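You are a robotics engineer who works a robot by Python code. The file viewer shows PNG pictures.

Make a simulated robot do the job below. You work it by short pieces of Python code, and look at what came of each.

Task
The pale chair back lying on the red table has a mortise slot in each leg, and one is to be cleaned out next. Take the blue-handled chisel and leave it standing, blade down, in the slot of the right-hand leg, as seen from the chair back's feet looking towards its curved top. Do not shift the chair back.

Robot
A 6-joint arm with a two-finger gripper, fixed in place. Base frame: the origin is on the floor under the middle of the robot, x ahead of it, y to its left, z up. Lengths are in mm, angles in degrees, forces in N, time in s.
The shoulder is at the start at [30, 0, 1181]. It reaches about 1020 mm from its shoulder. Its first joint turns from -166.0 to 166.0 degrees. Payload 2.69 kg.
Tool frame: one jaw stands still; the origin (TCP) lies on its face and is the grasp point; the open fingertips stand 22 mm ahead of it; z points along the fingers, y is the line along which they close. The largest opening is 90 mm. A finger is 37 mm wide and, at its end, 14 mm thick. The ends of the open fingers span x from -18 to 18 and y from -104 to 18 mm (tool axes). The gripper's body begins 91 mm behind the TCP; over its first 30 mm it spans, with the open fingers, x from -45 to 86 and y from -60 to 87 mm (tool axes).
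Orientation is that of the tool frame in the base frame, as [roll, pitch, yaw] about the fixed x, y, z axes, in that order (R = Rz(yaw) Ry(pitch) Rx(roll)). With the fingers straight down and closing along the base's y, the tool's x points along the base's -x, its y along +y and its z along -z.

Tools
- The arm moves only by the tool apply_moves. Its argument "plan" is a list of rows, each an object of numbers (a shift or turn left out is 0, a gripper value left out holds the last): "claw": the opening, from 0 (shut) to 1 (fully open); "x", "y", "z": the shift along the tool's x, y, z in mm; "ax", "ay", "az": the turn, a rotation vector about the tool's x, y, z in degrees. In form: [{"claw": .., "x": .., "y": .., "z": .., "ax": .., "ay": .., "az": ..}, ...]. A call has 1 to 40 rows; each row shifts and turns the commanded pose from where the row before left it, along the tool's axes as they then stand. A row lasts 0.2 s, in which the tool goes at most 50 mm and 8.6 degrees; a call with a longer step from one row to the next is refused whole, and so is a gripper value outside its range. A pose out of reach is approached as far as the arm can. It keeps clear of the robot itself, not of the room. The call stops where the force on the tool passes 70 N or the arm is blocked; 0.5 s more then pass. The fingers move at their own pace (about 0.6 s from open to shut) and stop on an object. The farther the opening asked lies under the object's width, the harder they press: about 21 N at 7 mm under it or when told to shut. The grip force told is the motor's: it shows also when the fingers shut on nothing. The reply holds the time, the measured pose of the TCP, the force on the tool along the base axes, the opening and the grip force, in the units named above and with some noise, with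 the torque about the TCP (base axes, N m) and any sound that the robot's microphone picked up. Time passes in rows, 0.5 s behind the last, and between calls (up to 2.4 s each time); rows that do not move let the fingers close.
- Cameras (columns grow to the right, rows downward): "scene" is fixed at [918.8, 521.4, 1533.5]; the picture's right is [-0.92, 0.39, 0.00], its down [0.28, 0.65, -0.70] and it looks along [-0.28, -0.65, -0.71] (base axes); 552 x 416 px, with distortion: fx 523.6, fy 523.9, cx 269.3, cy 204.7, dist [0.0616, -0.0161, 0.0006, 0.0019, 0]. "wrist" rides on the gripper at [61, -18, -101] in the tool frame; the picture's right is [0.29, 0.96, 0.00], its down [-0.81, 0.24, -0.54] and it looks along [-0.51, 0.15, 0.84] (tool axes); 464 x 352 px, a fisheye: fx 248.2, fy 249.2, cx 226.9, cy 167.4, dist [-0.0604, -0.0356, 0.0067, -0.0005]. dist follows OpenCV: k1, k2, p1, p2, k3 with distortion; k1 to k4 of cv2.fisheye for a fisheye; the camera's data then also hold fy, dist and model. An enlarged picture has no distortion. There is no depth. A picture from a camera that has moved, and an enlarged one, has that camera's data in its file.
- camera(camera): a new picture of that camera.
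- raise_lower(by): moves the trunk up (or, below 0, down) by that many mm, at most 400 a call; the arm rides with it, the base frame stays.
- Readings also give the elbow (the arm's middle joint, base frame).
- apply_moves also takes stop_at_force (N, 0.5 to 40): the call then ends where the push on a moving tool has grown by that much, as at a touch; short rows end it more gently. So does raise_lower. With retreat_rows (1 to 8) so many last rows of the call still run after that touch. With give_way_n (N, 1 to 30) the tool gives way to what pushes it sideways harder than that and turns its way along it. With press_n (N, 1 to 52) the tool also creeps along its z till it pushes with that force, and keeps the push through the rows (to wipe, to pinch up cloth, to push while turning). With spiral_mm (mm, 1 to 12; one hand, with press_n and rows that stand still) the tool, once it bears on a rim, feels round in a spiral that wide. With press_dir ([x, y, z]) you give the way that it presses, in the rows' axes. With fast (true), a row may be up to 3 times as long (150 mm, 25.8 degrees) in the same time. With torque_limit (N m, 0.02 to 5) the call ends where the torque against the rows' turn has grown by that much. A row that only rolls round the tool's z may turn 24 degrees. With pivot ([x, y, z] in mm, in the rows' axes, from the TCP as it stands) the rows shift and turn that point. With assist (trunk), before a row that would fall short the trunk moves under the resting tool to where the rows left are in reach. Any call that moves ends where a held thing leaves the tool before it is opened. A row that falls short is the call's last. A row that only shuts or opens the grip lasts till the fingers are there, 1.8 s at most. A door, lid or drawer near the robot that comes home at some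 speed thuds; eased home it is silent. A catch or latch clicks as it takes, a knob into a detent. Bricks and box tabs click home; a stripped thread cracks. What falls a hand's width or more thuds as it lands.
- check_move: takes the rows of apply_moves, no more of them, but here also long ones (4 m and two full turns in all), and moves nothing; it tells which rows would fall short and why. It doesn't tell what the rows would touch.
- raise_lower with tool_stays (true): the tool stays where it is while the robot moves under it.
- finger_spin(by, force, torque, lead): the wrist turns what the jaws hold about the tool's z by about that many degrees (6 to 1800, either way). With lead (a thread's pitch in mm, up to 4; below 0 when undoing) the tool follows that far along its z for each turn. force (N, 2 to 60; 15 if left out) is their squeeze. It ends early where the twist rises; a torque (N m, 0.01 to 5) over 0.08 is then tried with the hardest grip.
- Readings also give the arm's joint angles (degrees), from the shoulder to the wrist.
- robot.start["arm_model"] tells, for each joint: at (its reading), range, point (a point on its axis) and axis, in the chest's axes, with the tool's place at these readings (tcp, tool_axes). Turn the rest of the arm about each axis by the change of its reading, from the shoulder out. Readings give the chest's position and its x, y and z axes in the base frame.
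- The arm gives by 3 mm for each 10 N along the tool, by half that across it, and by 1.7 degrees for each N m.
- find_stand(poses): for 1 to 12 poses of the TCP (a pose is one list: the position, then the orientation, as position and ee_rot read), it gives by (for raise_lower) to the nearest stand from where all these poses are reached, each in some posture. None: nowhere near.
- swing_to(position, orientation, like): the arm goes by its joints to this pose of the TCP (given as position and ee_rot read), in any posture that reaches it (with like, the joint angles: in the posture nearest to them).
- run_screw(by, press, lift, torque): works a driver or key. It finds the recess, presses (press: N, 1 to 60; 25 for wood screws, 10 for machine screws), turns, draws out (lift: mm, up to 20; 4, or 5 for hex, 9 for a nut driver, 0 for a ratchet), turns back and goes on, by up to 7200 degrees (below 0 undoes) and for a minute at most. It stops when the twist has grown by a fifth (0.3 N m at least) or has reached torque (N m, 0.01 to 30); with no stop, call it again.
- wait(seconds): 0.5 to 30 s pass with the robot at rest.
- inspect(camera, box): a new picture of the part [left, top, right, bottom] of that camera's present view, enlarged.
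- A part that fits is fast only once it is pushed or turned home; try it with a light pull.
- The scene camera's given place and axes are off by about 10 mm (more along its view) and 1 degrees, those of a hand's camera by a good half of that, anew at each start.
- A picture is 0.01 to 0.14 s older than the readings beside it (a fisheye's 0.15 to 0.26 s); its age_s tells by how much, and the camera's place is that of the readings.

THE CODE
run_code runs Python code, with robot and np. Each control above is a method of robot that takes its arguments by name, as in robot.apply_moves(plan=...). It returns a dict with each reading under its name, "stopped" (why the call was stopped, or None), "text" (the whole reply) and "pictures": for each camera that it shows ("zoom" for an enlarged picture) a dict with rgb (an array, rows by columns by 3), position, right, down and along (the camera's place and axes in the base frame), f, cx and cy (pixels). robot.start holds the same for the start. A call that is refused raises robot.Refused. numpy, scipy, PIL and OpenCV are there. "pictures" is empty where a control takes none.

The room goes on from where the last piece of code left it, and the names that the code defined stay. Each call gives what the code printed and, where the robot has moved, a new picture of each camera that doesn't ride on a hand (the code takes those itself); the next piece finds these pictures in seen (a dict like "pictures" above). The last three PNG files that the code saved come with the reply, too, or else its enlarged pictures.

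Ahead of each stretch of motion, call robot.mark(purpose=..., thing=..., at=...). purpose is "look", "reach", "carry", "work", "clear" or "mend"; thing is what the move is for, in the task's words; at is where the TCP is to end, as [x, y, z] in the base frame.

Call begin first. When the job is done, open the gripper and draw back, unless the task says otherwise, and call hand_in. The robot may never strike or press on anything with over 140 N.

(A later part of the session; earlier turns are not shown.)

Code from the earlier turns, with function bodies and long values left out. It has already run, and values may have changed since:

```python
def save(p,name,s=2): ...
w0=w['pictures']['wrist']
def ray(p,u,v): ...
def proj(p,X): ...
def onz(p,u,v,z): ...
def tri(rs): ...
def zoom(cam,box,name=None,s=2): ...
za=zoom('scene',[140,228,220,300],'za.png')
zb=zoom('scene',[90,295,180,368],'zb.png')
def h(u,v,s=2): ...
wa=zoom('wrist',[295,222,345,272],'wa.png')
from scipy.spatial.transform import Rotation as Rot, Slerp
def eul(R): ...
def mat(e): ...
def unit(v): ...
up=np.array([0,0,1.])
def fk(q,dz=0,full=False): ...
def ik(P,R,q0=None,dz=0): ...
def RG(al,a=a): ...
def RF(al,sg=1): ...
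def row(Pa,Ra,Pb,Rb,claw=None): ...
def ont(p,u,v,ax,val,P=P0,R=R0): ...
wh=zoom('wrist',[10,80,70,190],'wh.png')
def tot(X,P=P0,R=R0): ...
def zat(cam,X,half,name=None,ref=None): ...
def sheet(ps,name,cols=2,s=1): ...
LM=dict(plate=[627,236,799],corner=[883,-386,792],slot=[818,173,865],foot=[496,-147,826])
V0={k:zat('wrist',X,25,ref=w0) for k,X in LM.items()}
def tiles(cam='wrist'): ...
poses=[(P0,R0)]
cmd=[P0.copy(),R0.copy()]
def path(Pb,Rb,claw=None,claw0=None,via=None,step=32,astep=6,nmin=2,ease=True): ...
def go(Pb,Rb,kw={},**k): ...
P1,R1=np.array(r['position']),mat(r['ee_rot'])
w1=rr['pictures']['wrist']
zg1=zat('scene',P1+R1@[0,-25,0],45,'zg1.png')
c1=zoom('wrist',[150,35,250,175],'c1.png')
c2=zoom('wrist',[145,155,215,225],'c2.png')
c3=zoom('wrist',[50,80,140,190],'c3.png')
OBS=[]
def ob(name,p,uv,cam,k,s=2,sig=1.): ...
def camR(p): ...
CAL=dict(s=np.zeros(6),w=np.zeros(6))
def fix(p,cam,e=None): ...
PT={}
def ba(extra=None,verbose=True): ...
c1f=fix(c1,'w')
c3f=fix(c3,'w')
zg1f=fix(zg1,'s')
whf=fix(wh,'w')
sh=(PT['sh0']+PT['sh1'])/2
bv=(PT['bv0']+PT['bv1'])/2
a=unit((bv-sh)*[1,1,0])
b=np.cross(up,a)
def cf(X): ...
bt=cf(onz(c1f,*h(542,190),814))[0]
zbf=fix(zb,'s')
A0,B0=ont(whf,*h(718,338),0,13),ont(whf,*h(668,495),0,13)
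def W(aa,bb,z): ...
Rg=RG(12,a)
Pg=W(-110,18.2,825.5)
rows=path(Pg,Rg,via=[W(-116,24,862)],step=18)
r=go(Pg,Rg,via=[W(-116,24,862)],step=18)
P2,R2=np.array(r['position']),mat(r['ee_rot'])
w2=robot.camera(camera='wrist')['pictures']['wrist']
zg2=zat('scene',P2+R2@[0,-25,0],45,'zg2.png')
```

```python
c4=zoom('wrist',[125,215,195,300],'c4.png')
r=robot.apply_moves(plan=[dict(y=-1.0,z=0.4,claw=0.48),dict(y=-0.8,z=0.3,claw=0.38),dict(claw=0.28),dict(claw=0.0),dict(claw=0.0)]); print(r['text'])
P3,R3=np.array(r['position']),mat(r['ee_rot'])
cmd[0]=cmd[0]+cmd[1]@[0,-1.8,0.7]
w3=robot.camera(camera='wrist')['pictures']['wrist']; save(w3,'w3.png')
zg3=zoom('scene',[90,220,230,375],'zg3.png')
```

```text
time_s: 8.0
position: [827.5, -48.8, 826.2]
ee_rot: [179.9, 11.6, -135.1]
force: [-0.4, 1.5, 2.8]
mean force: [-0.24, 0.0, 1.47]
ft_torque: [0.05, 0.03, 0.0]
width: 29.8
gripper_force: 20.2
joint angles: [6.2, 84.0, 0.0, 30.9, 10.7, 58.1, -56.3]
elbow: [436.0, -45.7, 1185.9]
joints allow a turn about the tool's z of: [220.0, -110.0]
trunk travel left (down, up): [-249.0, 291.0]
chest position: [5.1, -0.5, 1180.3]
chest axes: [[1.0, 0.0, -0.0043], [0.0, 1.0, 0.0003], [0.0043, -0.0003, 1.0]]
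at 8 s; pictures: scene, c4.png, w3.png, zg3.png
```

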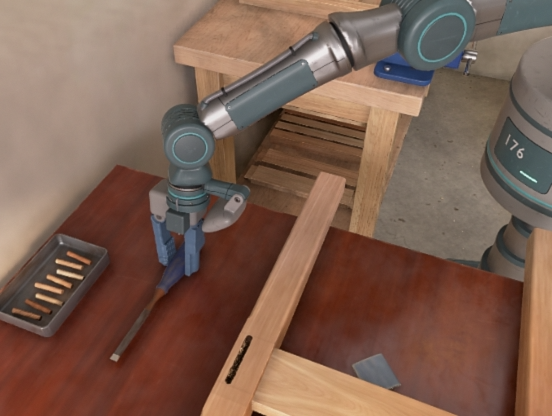

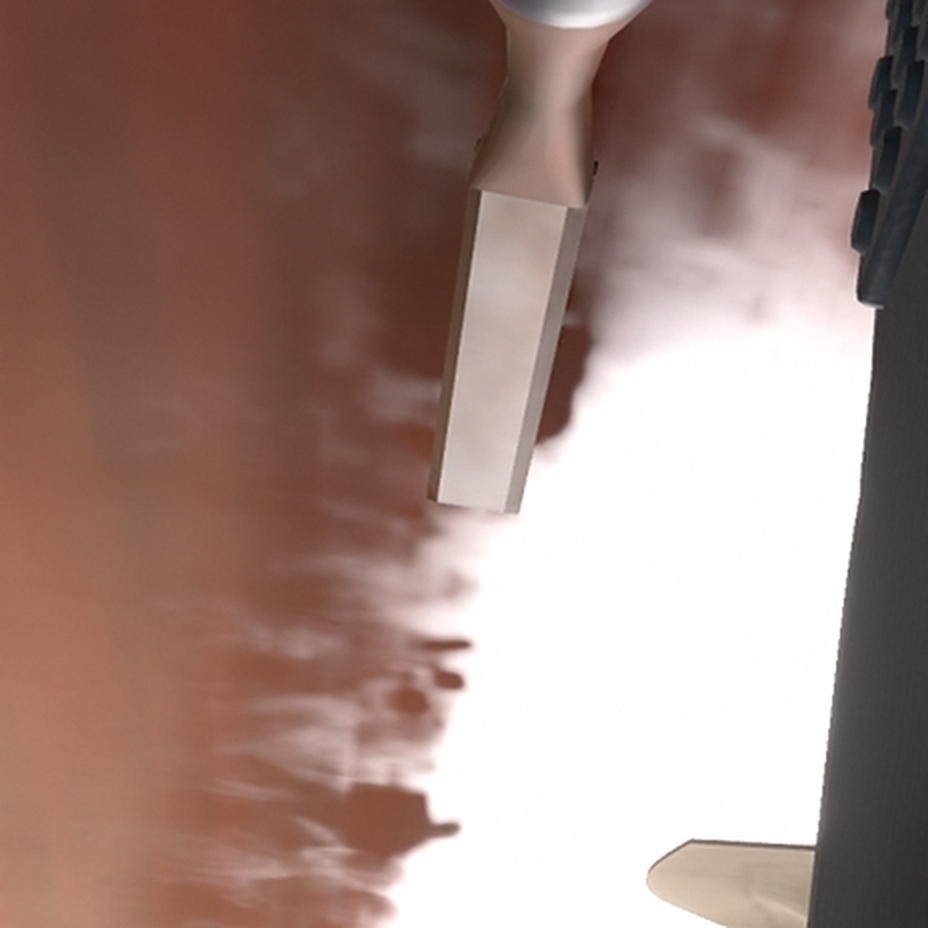

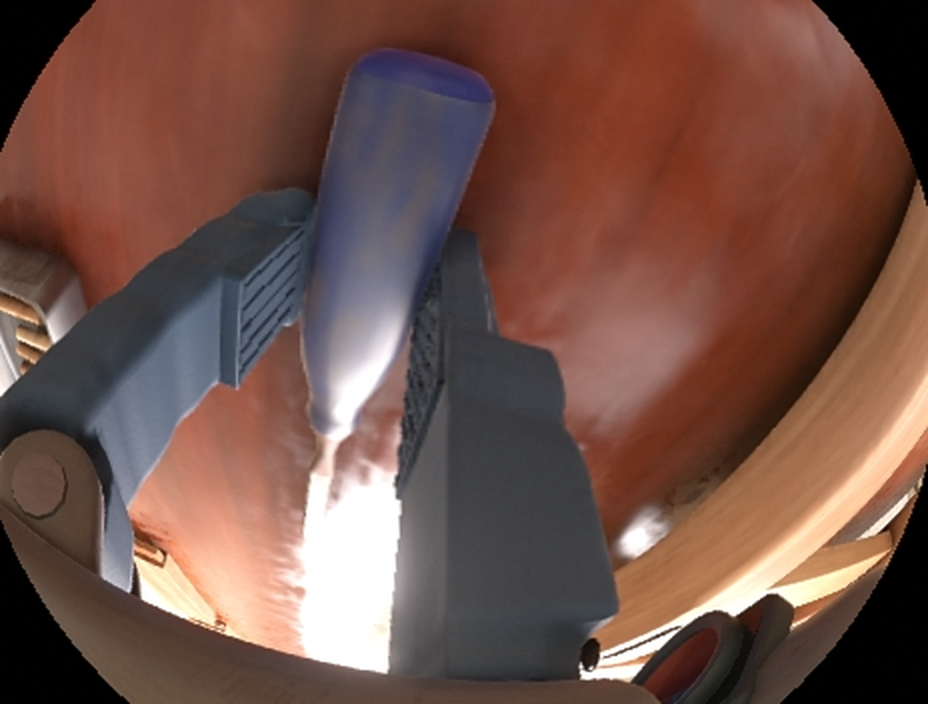

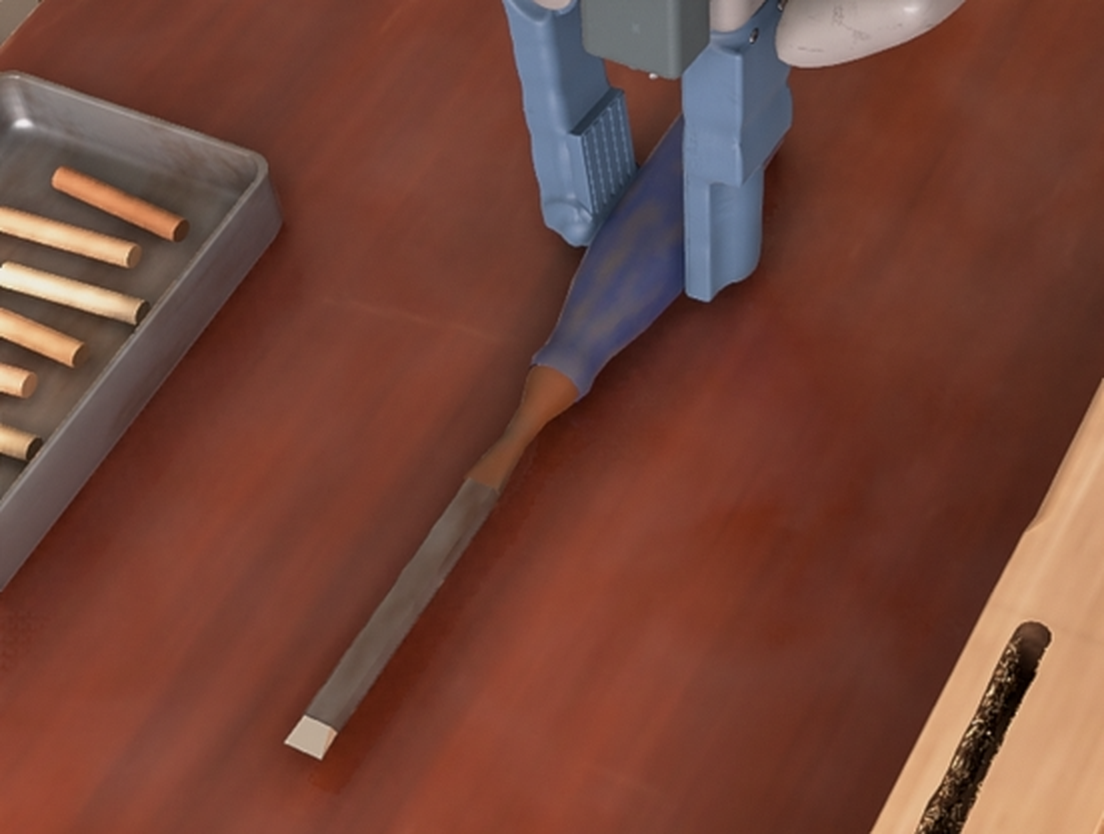

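```python
for nm,uv in dict(sh0=(482,190),sh1=(567,207),bv0=(437,502),bv1=(504,511)).items(): ob(nm,c4,uv,'w',2)
ob('tpad-',zg2,(402,278),'s',2,2,1.5);ob('tpad+',zg2,(475,202),'s',2,2,1.5);ob('tout-',zg2,(693,583),'s',2,2,2);ob('tin-',zg2,(656,573),'s',2,2,2);ob('tst-',zg2,(748,380),'s',2,2,3)
pe=ba()
c5=zoom('wrist',[125,215,195,300])
tipT=R3.T@(W(91.6,-3,813)-P3); axT=unit(tipT-R3.T@(W(-110,1.3,813)-P3)); print(tipT,axT)
s=unit((PT['sl1']-PT['sl0'])*[1,1,0]); n=np.array([s[1],-s[0],0]); SC=(PT['sl0']+PT['sl1'])/2
def frame(ax,wd):
    ax=unit(ax); wd=unit(wd-ax*(wd@ax)); return np.stack([ax,wd,np.cross(ax,wd)],1)
Rf=frame(-up,-s)@frame(axT,np.array([0,1.,0])).T
Pf=SC+[0,0,35]-Rf@tipT
print(Pf,eul(Rf))
robot.mark(purpose='carry',thing='blue-handled chisel',at=(SC+[0,0,-30]-Rf@tipT).tolist())
Rm=Slerp([0,1],Rot.from_matrix([cmd[1],Rf]))(0.08).as_matrix()
r=go(cmd[0]+[-6,4,95],Rm,step=24)
c6=zoom('wrist',[125,215,195,300])
sheet([c5,c6],'c56.png')
w4=robot.camera(camera='wrist')['pictures']['wrist']; save(w4,'w4.png')
```

```text
cost 43.17134606448169 61
{'s': array([-4.9 ,  0.33, -7.53, -0.31,  0.29, -0.07]), 'w': array([ 8.36,  4.88, -0.81,  0.18,  0.06,  0.16])} [3.53 3.32 1.62 0.2  0.23 0.08 0.93 0.74 1.08 0.14 0.11 0.19]
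[[ 0.07  0.1   0.23  0.07 -0.03  0.04]
 [-0.3  -0.32 -0.7  -0.09 -0.02 -0.09]
 [ 0.21  0.22  0.46  0.02 -0.    0.07]]
A [658.25 276.   801.98] [1.05 1.36 1.68]
B [657.44 223.61 802.58] [0.93 0.89 1.48]
C [606.01 224.39 801.69] [0.92 0.94 1.53]
D [606.76 277.2  801.58] [1.02 0.96 1.6 ]
bv0 [979.95  72.68 814.53] [1.04 0.82 1.26]
bv1 [973.97  78.53 814.42] [1.03 0.82 1.26]
ch [784.83 127.32 869.96] [0.92 0.98 1.29]
corner [ 887.33 -375.66  796.7 ] [1.62 1.78 2.16]
sh0 [920.69  13.65 815.6 ] [0.92 0.76 1.19]
sh1 [914.52  19.53 815.76] [0.91 0.75 1.19]
sl0 [796.54 159.13 871.  ] [1.06 0.91 1.5 ]
sl1 [845.99 208.52 872.53] [1.17 0.94 1.56]
tin [16.32  2.79 21.93] [0.47 0.9  1.21]
tout [15.91 10.06 21.8 ] [0.35 0.98 0.97]
tpad [ 12.98 -49.93 -26.44] [0.2  1.01 1.13]
tpf [ 13.6  -54.19   3.74] [0.84 1.2  1.78]
tst [ 16.99  21.92 -31.24] [0.45 0.97 1.11]
[]
[-195.19  -19.48   53.51] [-0.98 -0.02  0.2 ]
[ 801.17  182.37 1109.09] [174.05 -78.34 -39.2 ]
6 time_s: 9.8
position: [821.1, -44.6, 920.3]
ee_rot: [-174.9, 5.8, -128.3]
force: [0.3, -0.4, -0.2]
ft_torque: [-0.01, 0.03, -0.01]
width: 0.1
gripper_force: 16.3
joint angles: [3.7, 71.3, 0.0, 42.1, 2.0, 58.8, -56.0]
elbow: [425.0, -24.8, 1275.1]
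joints allow a turn about the tool's z of: [220.0, -110.0]
trunk travel left (down, up): [-249.0, 291.0]
chest position: [5.3, -0.5, 1180.3]
chest axes: [[1.0, 0.0, -0.0045], [0.0, 1.0, 0.0003], [0.0045, -0.0003, 1.0]]
stopped in row 6: the held thing left the tool; the commanded pose is now the measured one
at 10 s; pictures: scene, c56.png, w4.png
```

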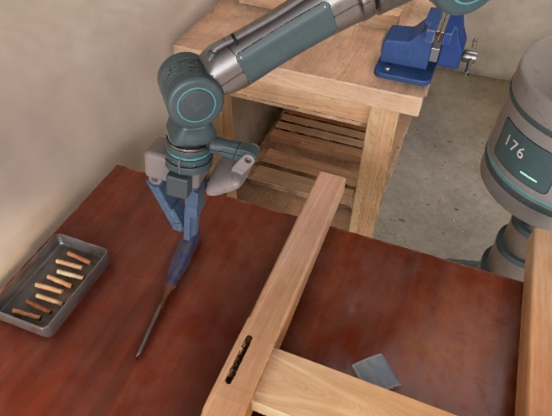

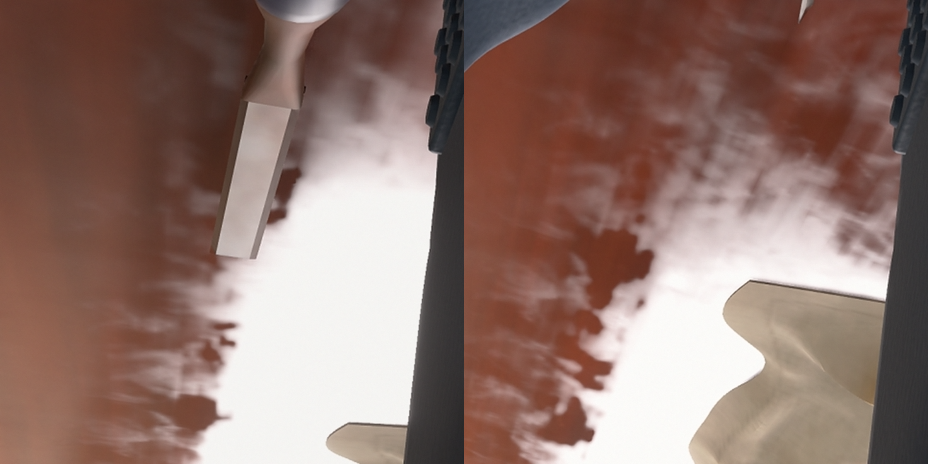

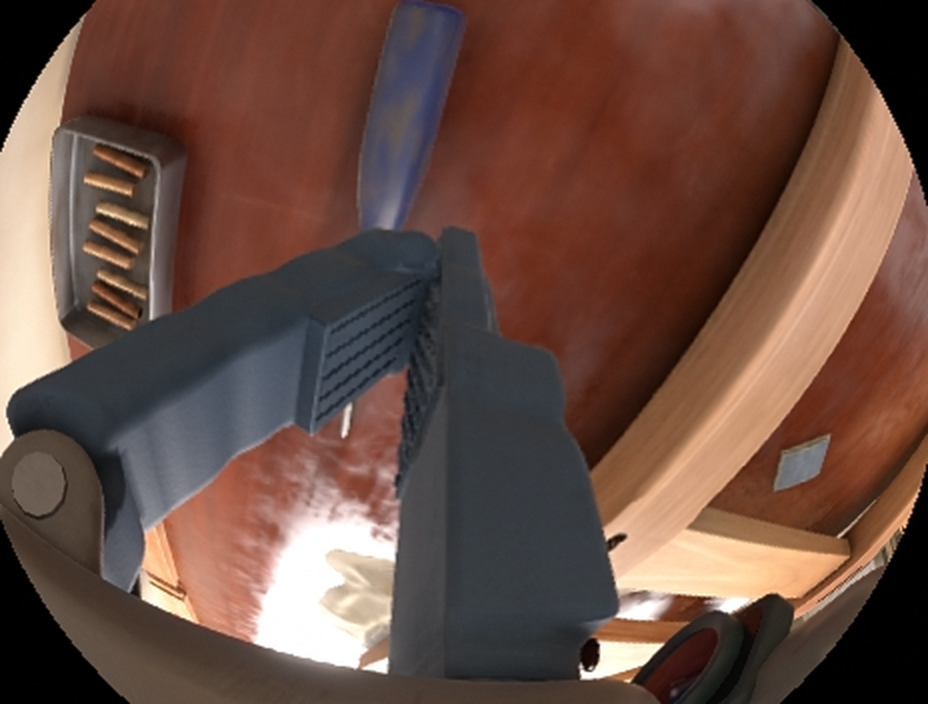

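```python
P4,R4=np.array(r['position']),mat(r['ee_rot']); poses.append((P4,R4))
d1=zoom('scene',[140,230,220,305],'d1.png')
d2=zoom('scene',[105,290,195,365],'d2.png')
d3=zoom('wrist',[150,0,260,125],'d3.png')
```

```text
at 10 s; pictures: d1.png, d2.png, d3.png
```

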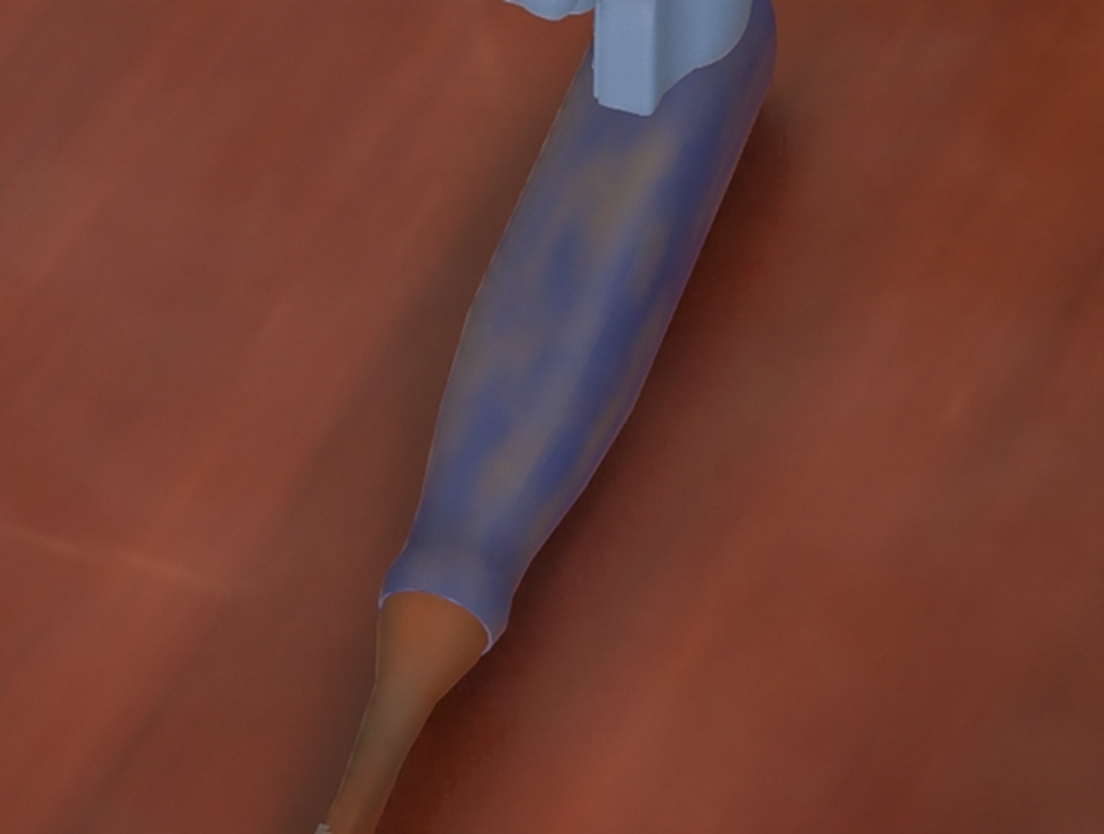

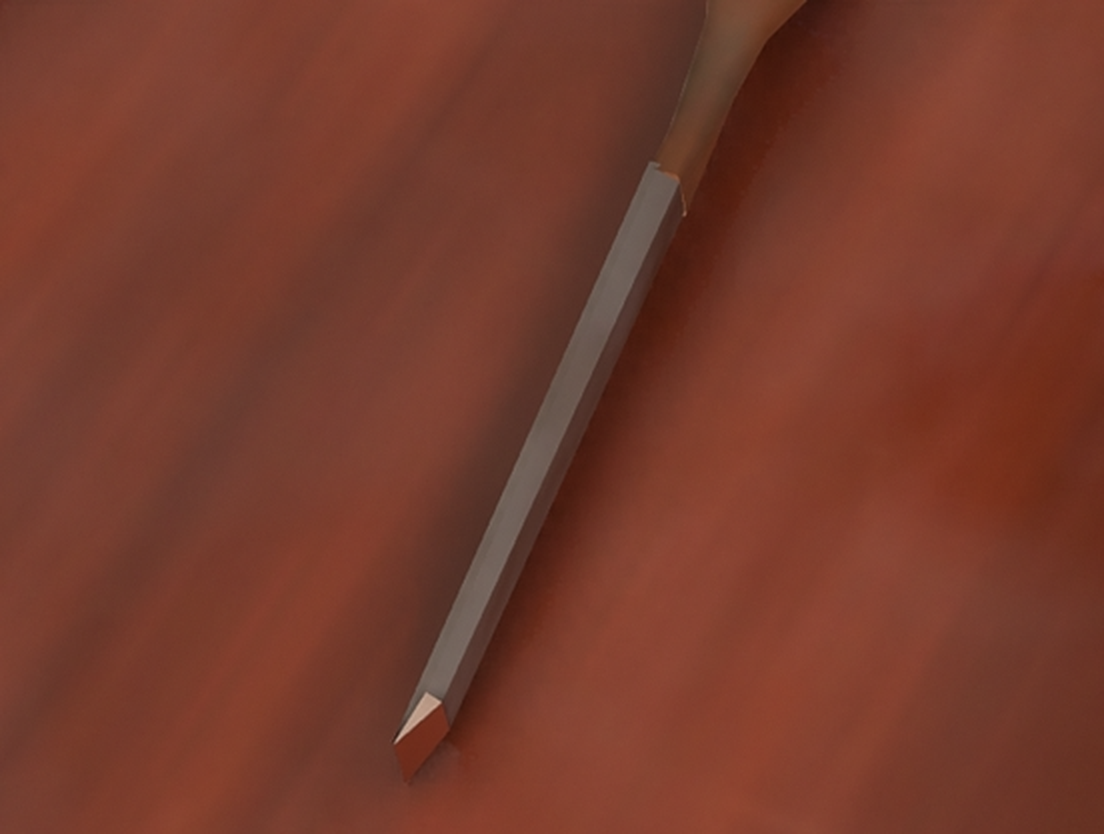

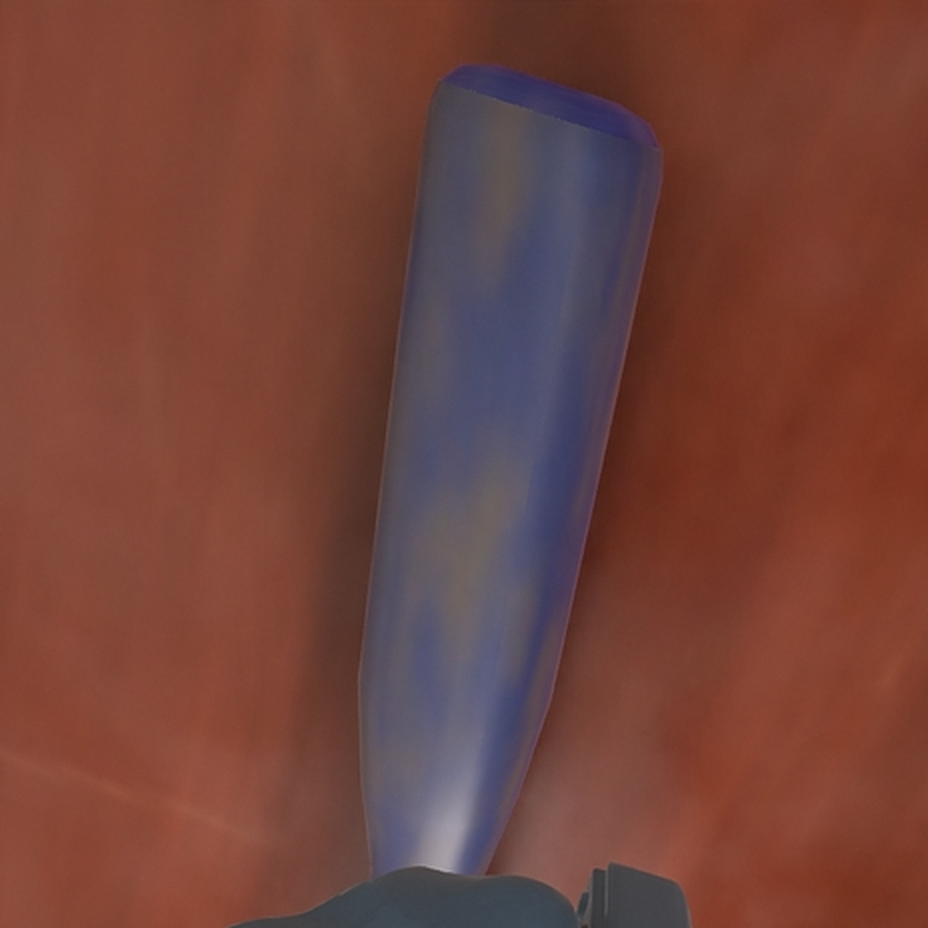

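```python
d4=zoom('wrist',[150,185,200,235])
d5=zoom('wrist',[165,100,245,180],'d5.png')
V4={k:zat('wrist',X,25,ref=w4) for k,X in LM.items()}
d6=zoom('wrist',[20,55,100,175])
sheet([d4,V4['plate'],V4['slot'],d6],'v4.png')
```

```text
at 10 s; pictures: d5.png, v4.png
```

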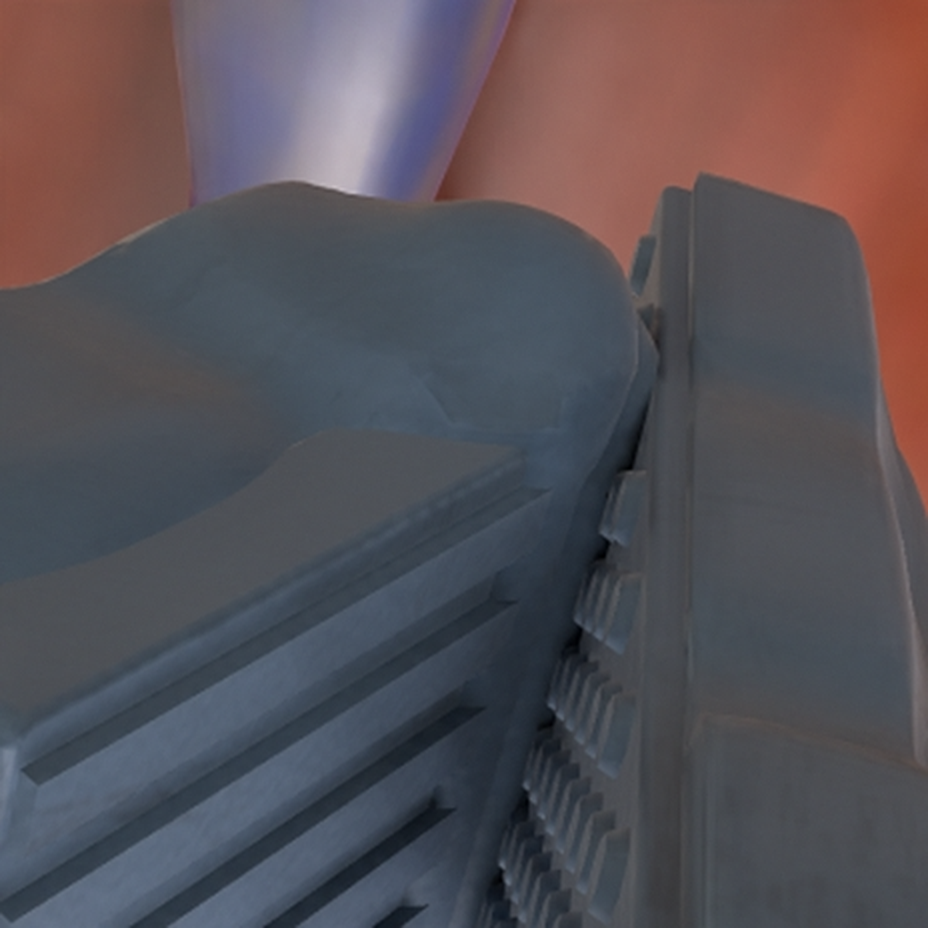

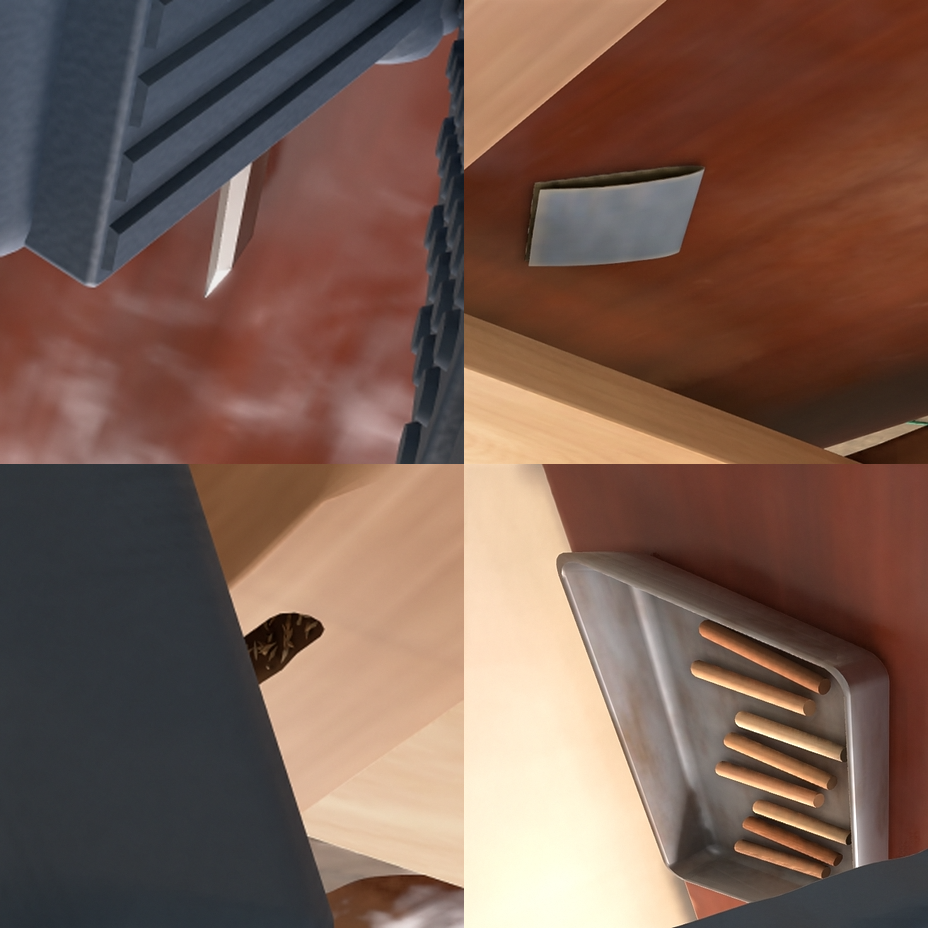

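```python
for nm,uv in dict(A=(529-464,265),B=(540-464,189),C=(704-464,169),D=(680-464,254)).items(): ob(nm,V4['plate'],uv,'w',3,1,1.5)
ob('e0',d2,(394,743),'s',0);ob('e0',d4,(206,297),'w',3,1)
ob('e1',d2,(441,701),'s',0);ob('e1',d4,(232,269),'w',3,1)
ob('tout-',d1,(651,116),'s',3,2,2);ob('tin-',d1,(600,105),'s',3,2,2)
pe=ba()
d1f,d2f,d3f=fix(d1,'s'),fix(d2,'s'),fix(d3,'w')
def plane(p,uv1,uv2):
    o,da=ray(p,*h(*uv1));_,db=ray(p,*h(*uv2)); return o,unit(np.cross(da,db))
def midplane(p,L,Rr):
    o,n1=plane(p,*L);_,n2=plane(p,*Rr); return o,unit(n1+n2),n1
def line2(p1,p2):
    d=unit(np.cross(p1[1],p2[1])); X=np.linalg.solve(np.stack([p1[1],p2[1],d]),[p1[1]@p1[0],p2[1]@p2[0],d@PT['e0']]); return X,d
pw=midplane(d3f,[(424,140),(360,670)],[(657,205),(553,690)])
ps_=midplane(d1f,[(575,75),(468,315)],[(765,100),(636,400)])
X,d=line2(pw,ps_); d*=np.sign(d[0]); print('handle axis',X,d)
for t in (-240,-200,-175): print(t,X+t*d,abs((X+t*d-pw[0])@pw[2]),abs((X+t*d-ps_[0])@ps_[2]))
for z in (795,797,799): q=onz(d2f,*h(407,784),z); print('low corner',q,np.linalg.norm(q-PT['e0']))
d5f=fix(d5,'w')
for uv in [(520,455),(640,340),(620,265),(560,215),(490,200),(290,182)]: print(uv,ont(d5f,*h(*uv),0,15,P4,R4))
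for uv in [(657,360),(600,520),(540,740)]: print(uv,ont(d5f,*h(*uv),1,0,P4,R4))
```

```text
cost 235.5623285964835 75
{'s': array([-9.31, -6.97, -8.02, -0.72,  0.57, -0.01]), 'w': array([7.8 , 5.56, 0.29, 0.17, 0.24, 0.41])} [3.35 3.07 1.59 0.19 0.22 0.08 0.9  0.71 1.02 0.14 0.1  0.18]
[[ 0.04 -0.05  0.22  0.04 -0.01  0.04]
 [ 0.07 -1.43 -0.12 -0.05 -0.07 -0.08]
 [ 0.75 -0.07  1.07  0.07 -0.07 -0.02]
 [-0.88  1.57 -1.2  -0.06  0.14  0.04]]
A [658.83 275.26 804.38] [0.98 1.2  1.55]
B [657.91 223.51 804.46] [0.88 0.8  1.41]
C [606.63 224.57 803.86] [0.88 0.84 1.46]
D [607.53 277.43 804.12] [0.96 0.87 1.52]
bv0 [980.05  71.62 815.56] [1.   0.76 1.2 ]
bv1 [974.11  77.46 815.49] [0.99 0.75 1.19]
ch [785.62 126.8  871.28] [0.89 0.92 1.23]
corner [ 885.87 -374.27  796.42] [1.57 1.7  2.15]
e0 [954.52  87.84 814.98] [0.96 0.7  1.31]
e1 [947.13  83.68 813.84] [0.95 0.69 1.3 ]
sh0 [920.69  12.9  816.78] [0.9  0.7  1.14]
sh1 [914.57  18.75 816.97] [0.88 0.69 1.13]
sl0 [796.9  158.26 872.68] [1.01 0.84 1.44]
sl1 [846.55 207.4  874.27] [1.11 0.86 1.5 ]
tin [15.91  2.7  20.62] [0.46 0.87 1.17]
tout [15.52  9.76 20.9 ] [0.35 0.92 0.95]
tpad [ 12.77 -49.13 -27.07] [0.19 0.97 1.09]
tpf [ 12.92 -53.63   3.75] [0.83 1.17 1.75]
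tst [ 16.65  21.69 -31.99] [0.44 0.95 1.08]
[('bv1', 's', 0, [2.9, 1.3]), ('tout-', 's', 1, [-1.9, -1.0]), ('tin-', 's', 1, [-1.9, -1.4]), ('tpad-', 's', 2, [2.1, 1.1]), ('B', 'w', 3, [-1.9, 1.3]), ('D', 'w', 3, [-1.9, -0.5]), ('e0', 's', 0, [-4.4, -1.3]), ('e0', 'w', 3, [3.0, -0.1]), ('e1', 's', 0, [-3.9, -1.1]), ('e1', 'w', 3, [2.6, -0.1]), ('tout-', 's', 3, [2.3, 2.6]), ('tin-', 's', 3, [3.2, 2.2])]
handle axis [956.85  86.4  793.87] [0.59 0.81 0.01]
-240 [ 814.91 -107.11  791.39] 16.656436795445483 15.303756258897062
-200 [838.57 -74.86 791.8 ] 16.59865258215614 15.08742075022532
-175 [853.35 -54.7  792.06] 16.56253744885042 14.952211057305705
low corner [954.06  83.67 795.  ] 20.421095515963444
low corner [953.99  84.83 797.  ] 18.24308111992061
low corner [953.92  85.99 799.  ] 16.102874889617784
(520, 455) [ 15.    -2.55 -11.25]
(640, 340) [15.    1.76  2.35]
(620, 265) [15.    0.7   9.94]
(560, 215) [15.   -2.18 13.89]
(490, 200) [15.   -5.36 13.35]
(290, 182) [ 15.   -13.8    9.05]
(657, 360) [ 25.22   0.   -23.62]
(600, 520) [ 18.05   0.   -20.98]
(540, 740) [ 10.43   0.   -23.07]
at 10 s; pictures: none, as the robot has not moved
```

```python
for nm,(P,R),pics in [('0',poses[0],[w0,wa,V0['plate']]),('1',poses[1],[w1,c1,c2]),('2',poses[2],[w2,c4]),('3',(P3,R3),[w3,c5]),('4',poses[3],[c6,w4,d3,d4])]:
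    for p in pics: print(nm,p['position'],R.T@(p['position']-P),eul(R.T@camR(p)),p['age_s'])
```

```text
0 [ 451.5 -173.4 1219.3] [ 60.57 -18.4  -99.89] [-32.45   0.04  73.35] 0.232
0 [ 451.5 -173.4 1219.3] [ 60.57 -18.4  -99.89] [-32.45   0.04  73.35] 0.232
0 [ 451.5 -173.4 1219.3] [ 60.57 -18.4  -99.89] [-32.45   0.04  73.35] 0.232
1 [ 752.6 -149.9  987.2] [  60.33  -17.51 -101.15] [-32.26   0.03  73.28] 0.256
1 [ 752.6 -149.9  987.2] [  60.33  -17.51 -101.15] [-32.26   0.03  73.28] 0.256
1 [ 752.6 -149.9  987.2] [  60.33  -17.51 -101.15] [-32.26   0.03  73.28] 0.256
2 [ 782.8 -116.8  911.6] [  60.85  -18.88 -100.59] [-32.53   0.01  73.26] 0.237
2 [ 782.8 -116.8  911.6] [  60.85  -18.88 -100.59] [-32.53   0.01  73.26] 0.237
3 [ 783.4 -118.8  910.5] [ 62.05 -18.28 -98.83] [-32.29  -0.02  73.18] 0.24
3 [ 783.4 -118.8  910.5] [ 62.05 -18.28 -98.83] [-32.29  -0.02  73.18] 0.24
4 [ 783.5 -105.2 1015. ] [  60.93  -17.03 -100.26] [-32.3   -0.08  73.35] 0.226
4 [ 783.5 -105.2 1015.1] [  60.92  -17.04 -100.36] [-32.31  -0.08  73.35] 0.227
4 [ 783.5 -105.2 1015.1] [  60.92  -17.04 -100.36] [-32.31  -0.08  73.35] 0.227
4 [ 783.5 -105.2 1015.1] [  60.92  -17.04 -100.36] [-32.31  -0.08  73.35] 0.227
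at 10 s; pictures: none, as the robot has not moved
```

```python
tc=np.array([60.9,-18.1,-100.5]); Rc=mat([-32.37,0,73.3])
def pose_of(p):
    R=camR(p)@Rc.T; return p['position']-R@tc,R
poses[:]=[pose_of(p) for p in (w0,w1,w2,w4)]
pe=ba()
d2b=zoom('scene',[105,290,195,365]); d4b=zoom('wrist',[160,200,185,225]); d7=zoom('scene',[125,340,155,364]); d8=zoom('scene',[165,215,215,250])
sheet([d2b,d4b,d7,d8],'v5.png')
```

```text
cost 241.9078414669748 75
{'s': array([-5.48, -7.12, -7.01, -0.73,  0.29, -0.04]), 'w': array([7.18, 5.51, 0.89, 0.09, 0.31, 0.22])} [3.34 3.06 1.59 0.19 0.22 0.08 0.89 0.71 1.02 0.14 0.1  0.18]
[[ 0.   -0.07  0.18  0.01 -0.02  0.02]
 [ 0.14 -1.47 -0.17 -0.04 -0.04 -0.06]
 [ 0.58  0.1   1.12  0.08 -0.1  -0.07]
 [-0.74  1.46 -1.15 -0.07  0.16  0.07]]
A [658.49 274.67 804.16] [0.97 1.2  1.55]
B [657.76 222.91 804.26] [0.87 0.8  1.4 ]
C [606.52 223.81 803.58] [0.87 0.84 1.46]
D [607.23 276.6  803.87] [0.96 0.87 1.52]
bv0 [979.99  72.09 815.9 ] [1.   0.76 1.2 ]
bv1 [974.04  77.9  815.81] [0.99 0.75 1.19]
ch [785.61 126.78 871.17] [0.88 0.91 1.23]
corner [ 887.58 -373.8   796.98] [1.57 1.7  2.15]
e0 [954.48  88.18 815.31] [0.96 0.7  1.31]
e1 [947.13  84.   814.16] [0.95 0.69 1.3 ]
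sh0 [920.86  13.23 817.01] [0.9  0.7  1.14]
sh1 [914.73  19.05 817.2 ] [0.88 0.69 1.13]
sl0 [796.58 158.23 872.78] [1.01 0.84 1.43]
sl1 [845.98 207.46 874.42] [1.11 0.86 1.5 ]
tin [15.79  2.44 20.76] [0.46 0.87 1.17]
tout [15.48  9.41 21.05] [0.34 0.92 0.95]
tpad [ 12.75 -49.78 -26.55] [0.19 0.97 1.09]
tpf [ 12.7  -54.47   4.36] [0.84 1.17 1.77]
tst [ 16.56  21.58 -31.81] [0.44 0.94 1.08]
[('bv1', 's', 0, [3.0, 1.4]), ('bv1', 'w', 1, [-1.8, -0.1]), ('B', 'w', 3, [-1.8, 1.3]), ('D', 'w', 3, [-2.0, -0.6]), ('e0', 's', 0, [-4.6, -1.4]), ('e0', 'w', 3, [3.1, -0.1]), ('e1', 's', 0, [-4.1, -1.2]), ('e1', 'w', 3, [2.8, -0.1]), ('tout-', 's', 3, [3.0, 2.9]), ('tin-', 's', 3, [4.1, 2.4])]
at 10 s; pictures: v5.png
```

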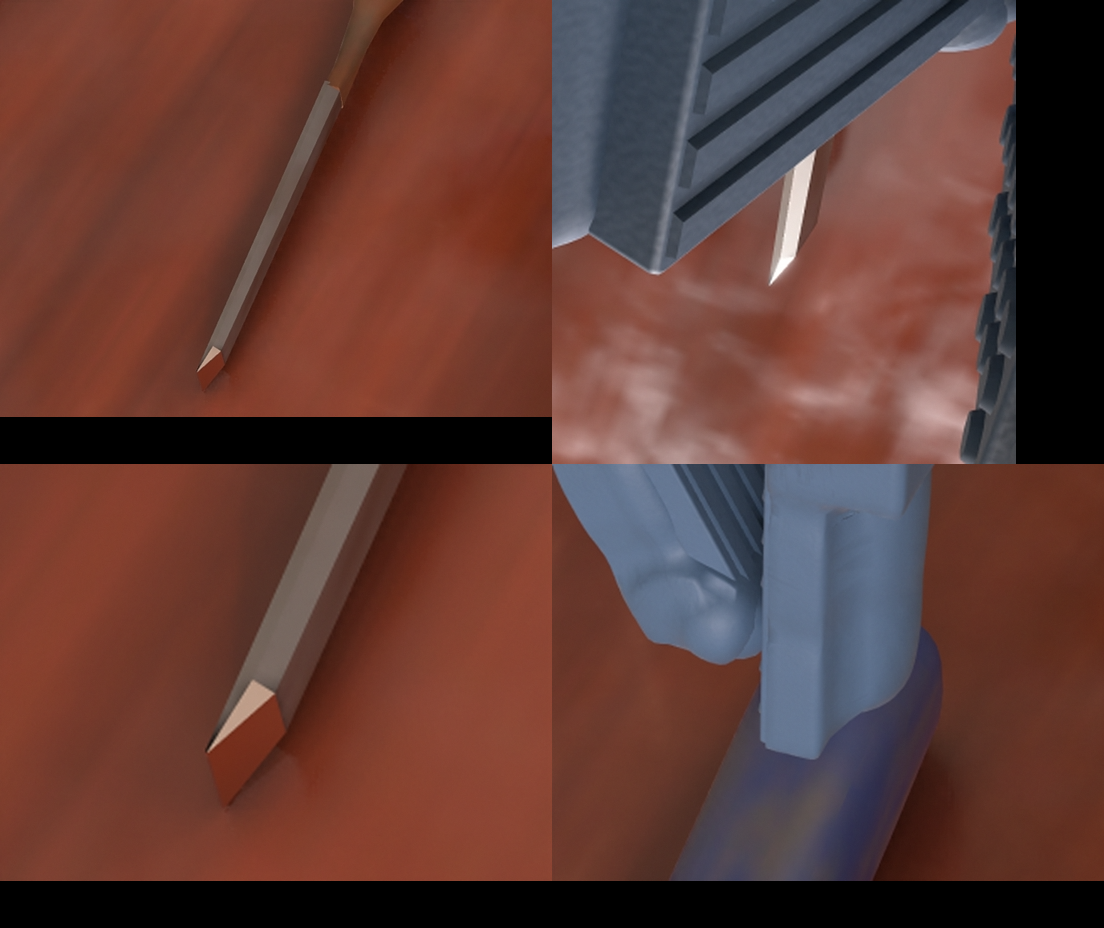

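```python
r=robot.wait(seconds=0.6); print(r['text'])
w4n=robot.camera(camera='wrist')['pictures']['wrist']; print(pose_of(w4n)[0],pose_of(w4)[0])
d1=zoom('scene',[140,230,220,305]); d2=zoom('scene',[105,290,195,365],'d2.png')
d3=zoom('wrist',[150,0,260,125],'d3.png'); d4=zoom('wrist',[150,185,200,235])
V4={k:zat('wrist',X,25,ref=w4) for k,X in LM.items()}
sheet([d4,V4['plate'],d1,V4['slot']],'v4.png')
```

```text
time_s: 10.5
position: [821.1, -44.5, 920.1]
ee_rot: [-174.8, 5.7, -128.4]
force: [0.4, -0.1, -0.6]
mean force: [0.02, -0.43, -0.6]
ft_torque: [-0.01, 0.0, 0.01]
width: 0.1
gripper_force: 16.3
joint angles: [3.7, 71.4, 0.0, 42.1, 2.0, 58.8, -56.0]
elbow: [425.0, -24.8, 1275.1]
trunk travel left (down, up): [-249.0, 291.0]
chest position: [5.3, -0.4, 1180.3]
chest axes: [[1.0, 0.0, -0.0045], [0.0, 1.0, 0.0003], [0.0045, -0.0003, 1.0]]
[820.51 -44.11 919.61] [820.44 -44.13 920.01]
at 11 s; pictures: scene, d2.png, d3.png, v4.png
```

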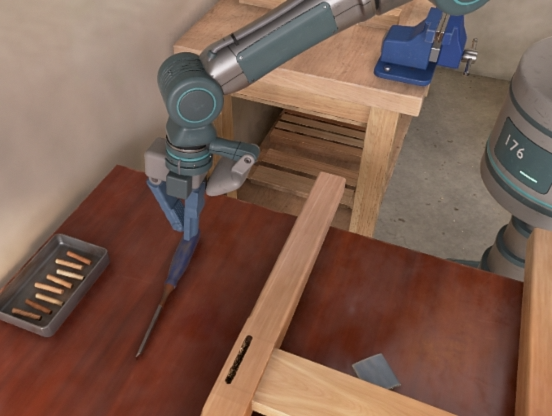

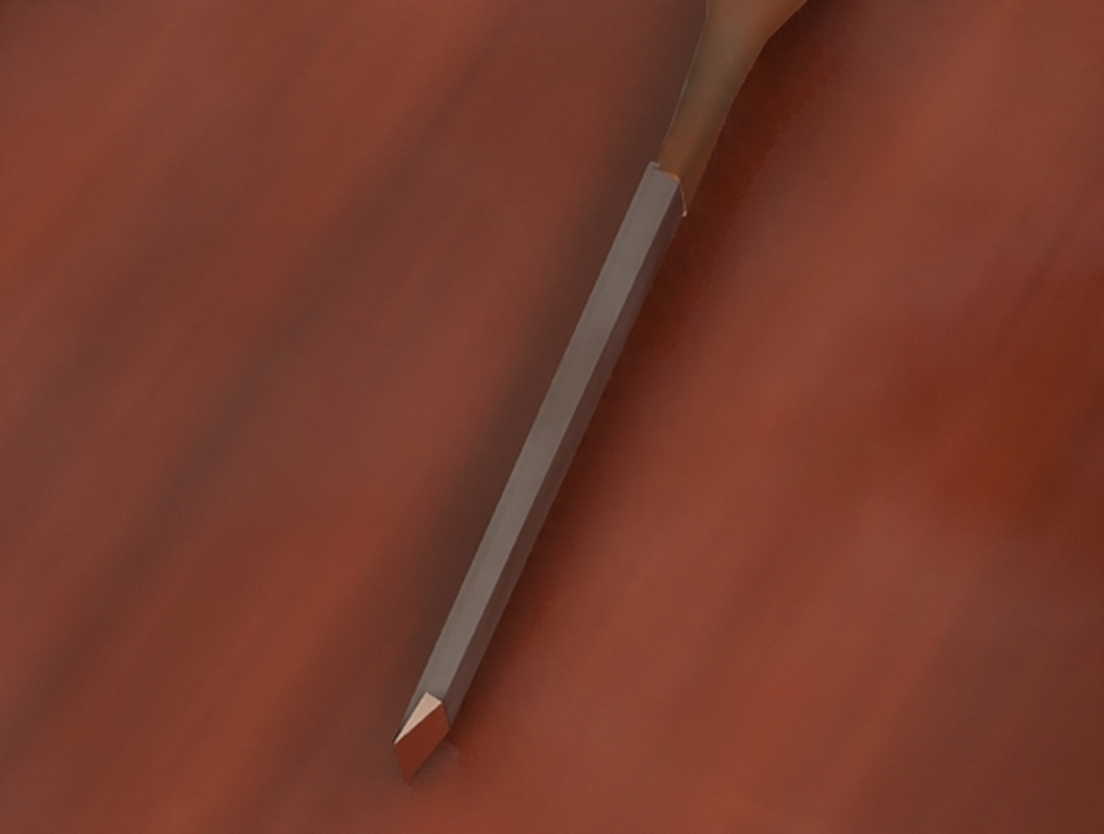

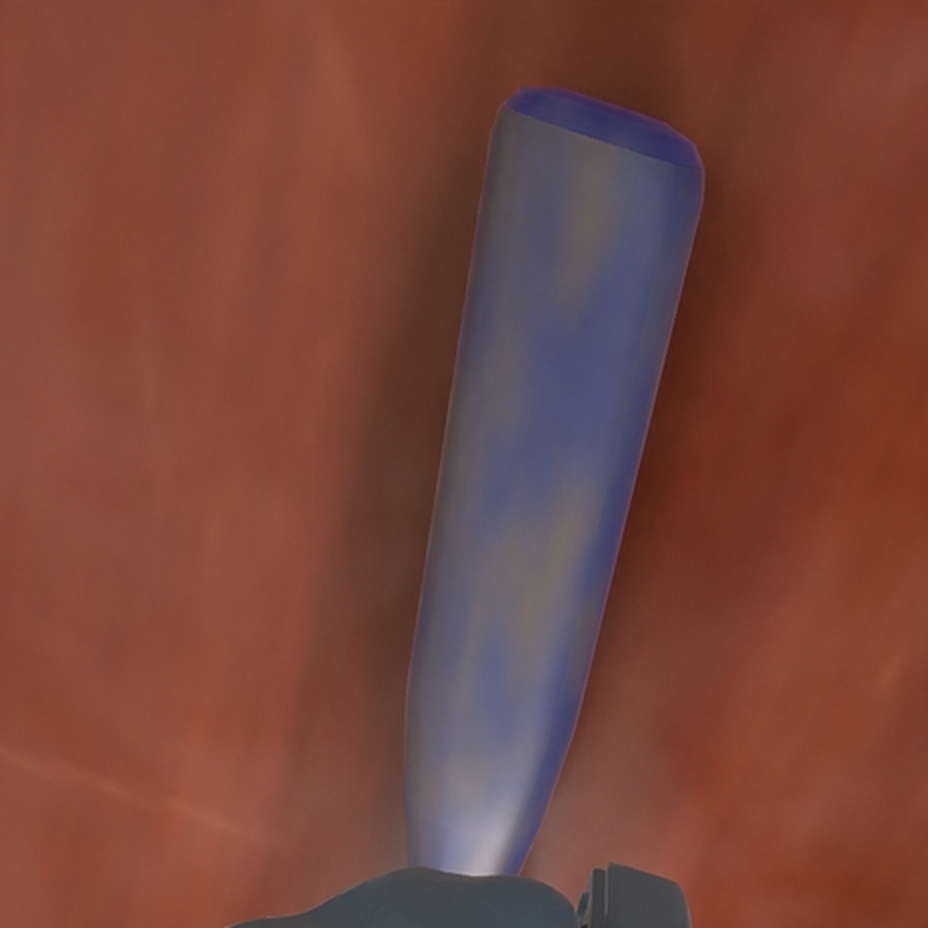

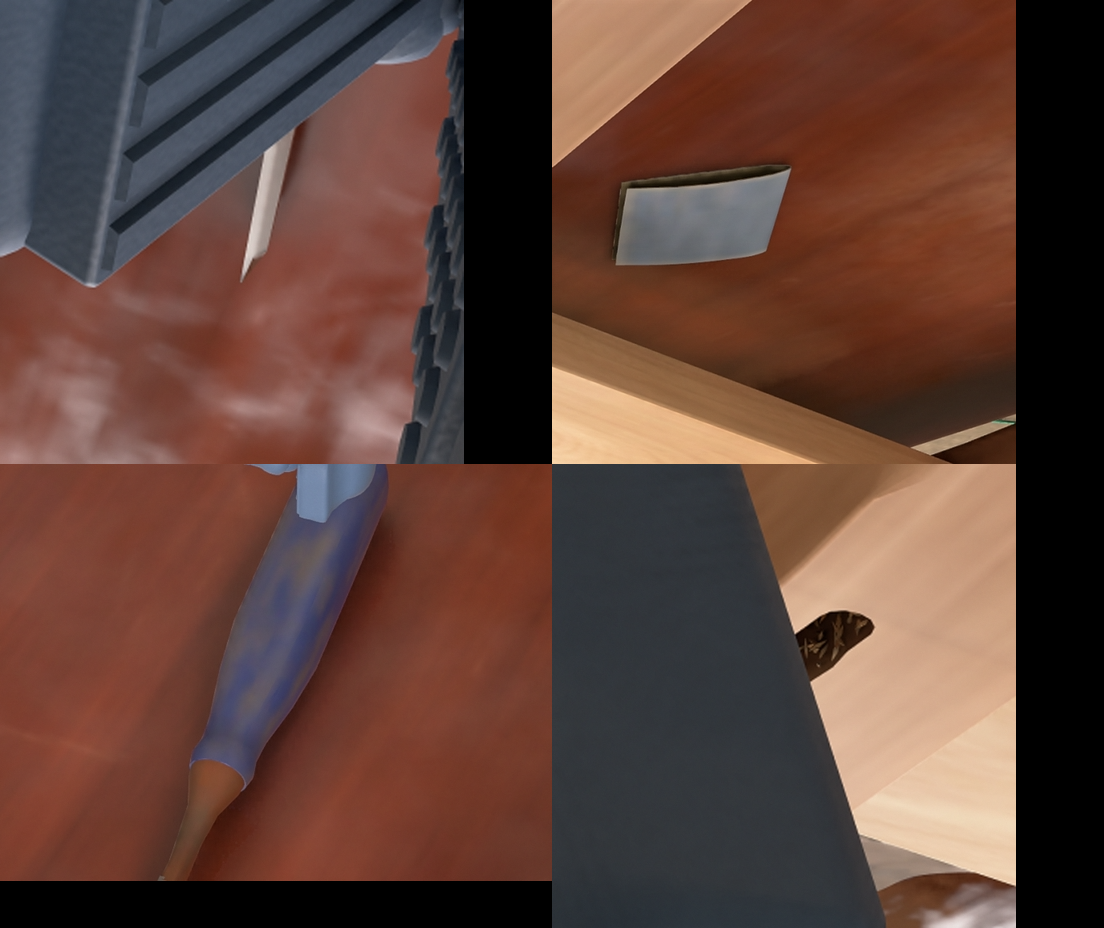

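```python
OBS[:]=[o for o in OBS if not(o[5]==3 or o[0] in('e0','e1'))]
poses[3]=pose_of(w4n)
for nm,uv in dict(A=(616-552,264),B=(627-552,188),C=(791-552,168),D=(767-552,252)).items(): ob(nm,V4['plate'],uv,'w',3,1,1.5)
ob('e0',d2,(394,743),'s',0);ob('e0',d4,(241,283),'w',3,1)
ob('e1',d2,(441,701),'s',0);ob('e1',d4,(267,255),'w',3,1,2)
ob('e2',d2,(427,692),'s',0);ob('e2',d4,(254,259),'w',3,1,2)
ob('tout-',d1,(651,116),'s',3,2,2);ob('tin-',d1,(600,105),'s',3,2,2)
pe=ba()
d1f,d2f,d3f=fix(d1,'s'),fix(d2,'s'),fix(d3,'w')
pw=midplane(d3f,[(485,165),(409,680)],[(701,215),(584,705)])
ps_=midplane(d1f,[(575,75),(468,315)],[(765,100),(636,400)])
X,d=line2(pw,ps_); d*=np.sign(d[0]); print('handle axis',X,d,np.degrees(np.arcsin(d[2])))
for t in (-254,-240,-200,-175): print(t,X+t*d,abs((X+t*d-pw[0])@pw[2]),abs((X+t*d-ps_[0])@ps_[2]))
for z in (795,797,799): q=onz(d2f,*h(407,784),z); print('low corner',q,np.linalg.norm(q-PT['e0']))
d8f=fix(d8,'s')
for uv in [(722,664),(745,650),(756,625),(715,625),(690,652),(652,640),(740,590),(817,759),(766,748)]: print(uv,ont(d8f,uv[0]-552,uv[1]-464,0,-15,*poses[3]))
```

```text
cost 32.2347815151625 76
{'s': array([-1.14,  0.64, -6.23, -0.28,  0.01, -0.09]), 'w': array([ 7.85,  5.03, -0.5 ,  0.13,  0.07, -0.03])} [3.33 3.05 1.59 0.19 0.22 0.08 0.9  0.71 1.03 0.14 0.1  0.18]
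[[ 0.07  0.08  0.19  0.04 -0.04  0.03]
 [-0.27 -0.37 -0.79 -0.1   0.02 -0.03]
 [-0.01  0.31  0.45  0.03 -0.02  0.03]
 [ 0.21 -0.02  0.14  0.02 -0.01 -0.01]]
A [658.01 275.23 801.43] [0.97 1.2  1.55]
B [657.26 222.63 802.14] [0.87 0.81 1.4 ]
C [605.94 223.32 801.34] [0.87 0.85 1.45]
D [606.58 276.11 801.42] [0.96 0.88 1.52]
bv0 [979.82  72.87 815.  ] [1.   0.76 1.2 ]
bv1 [973.83  78.7  814.87] [0.99 0.75 1.19]
ch [784.77 126.98 869.91] [0.88 0.92 1.23]
corner [ 888.9  -375.69  797.41] [1.58 1.72 2.14]
e0 [952.89  88.93 812.15] [0.96 0.7  1.31]
e1 [945.56  84.64 810.97] [0.96 0.72 1.33]
e2 [946.99  83.52 812.6 ] [0.96 0.72 1.33]
sh0 [920.79  13.75 816.01] [0.9  0.7  1.14]
sh1 [914.61  19.59 816.15] [0.88 0.69 1.13]
sl0 [796.21 158.77 871.  ] [1.01 0.84 1.43]
sl1 [845.42 208.24 872.53] [1.11 0.87 1.5 ]
tin [16.19  2.53 21.93] [0.46 0.87 1.17]
tout [15.85  9.81 21.8 ] [0.35 0.92 0.96]
tpad [ 12.97 -50.61 -26.2 ] [0.19 0.98 1.09]
tpf [ 13.45 -55.05   4.01] [0.85 1.17 1.76]
tst [ 16.89  21.83 -31.25] [0.45 0.95 1.08]
[]
handle axis [950.46  90.63 809.7 ] [ 0.6   0.8  -0.04] -2.0729525057865024
-254 [ 798.77 -112.89  818.89] 13.595614289595408 14.911630255717919
-240 [ 807.14 -101.67  818.38] 13.59149425977941 14.845240196594913
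-200 [831.02 -69.62 816.93] 13.579722746019533 14.655554313386292
-175 [845.95 -49.59 816.03] 13.572365549919645 14.537000636380967
low corner [953.37  85.41 795.  ] 17.51389117393881
low corner [953.29  86.59 797.  ] 15.333291236620123
low corner [953.2   87.78 799.  ] 13.202541392500153
(722, 664) [-15.    -5.38   8.9 ]
(745, 650) [-15.    -1.88   4.79]
(756, 625) [-15.    -0.25  -0.81]
(715, 625) [-15.    -6.46   1.48]
(690, 652) [-15.   -10.27   8.3 ]
(652, 640) [-15.   -16.09   8.04]
(740, 590) [-15.    -2.71  -6.83]
(817, 759) [-15.     9.32  22.77]
(766, 748) [-15.     1.47  23.48]
at 11 s; pictures: none, as the robot has not moved
```

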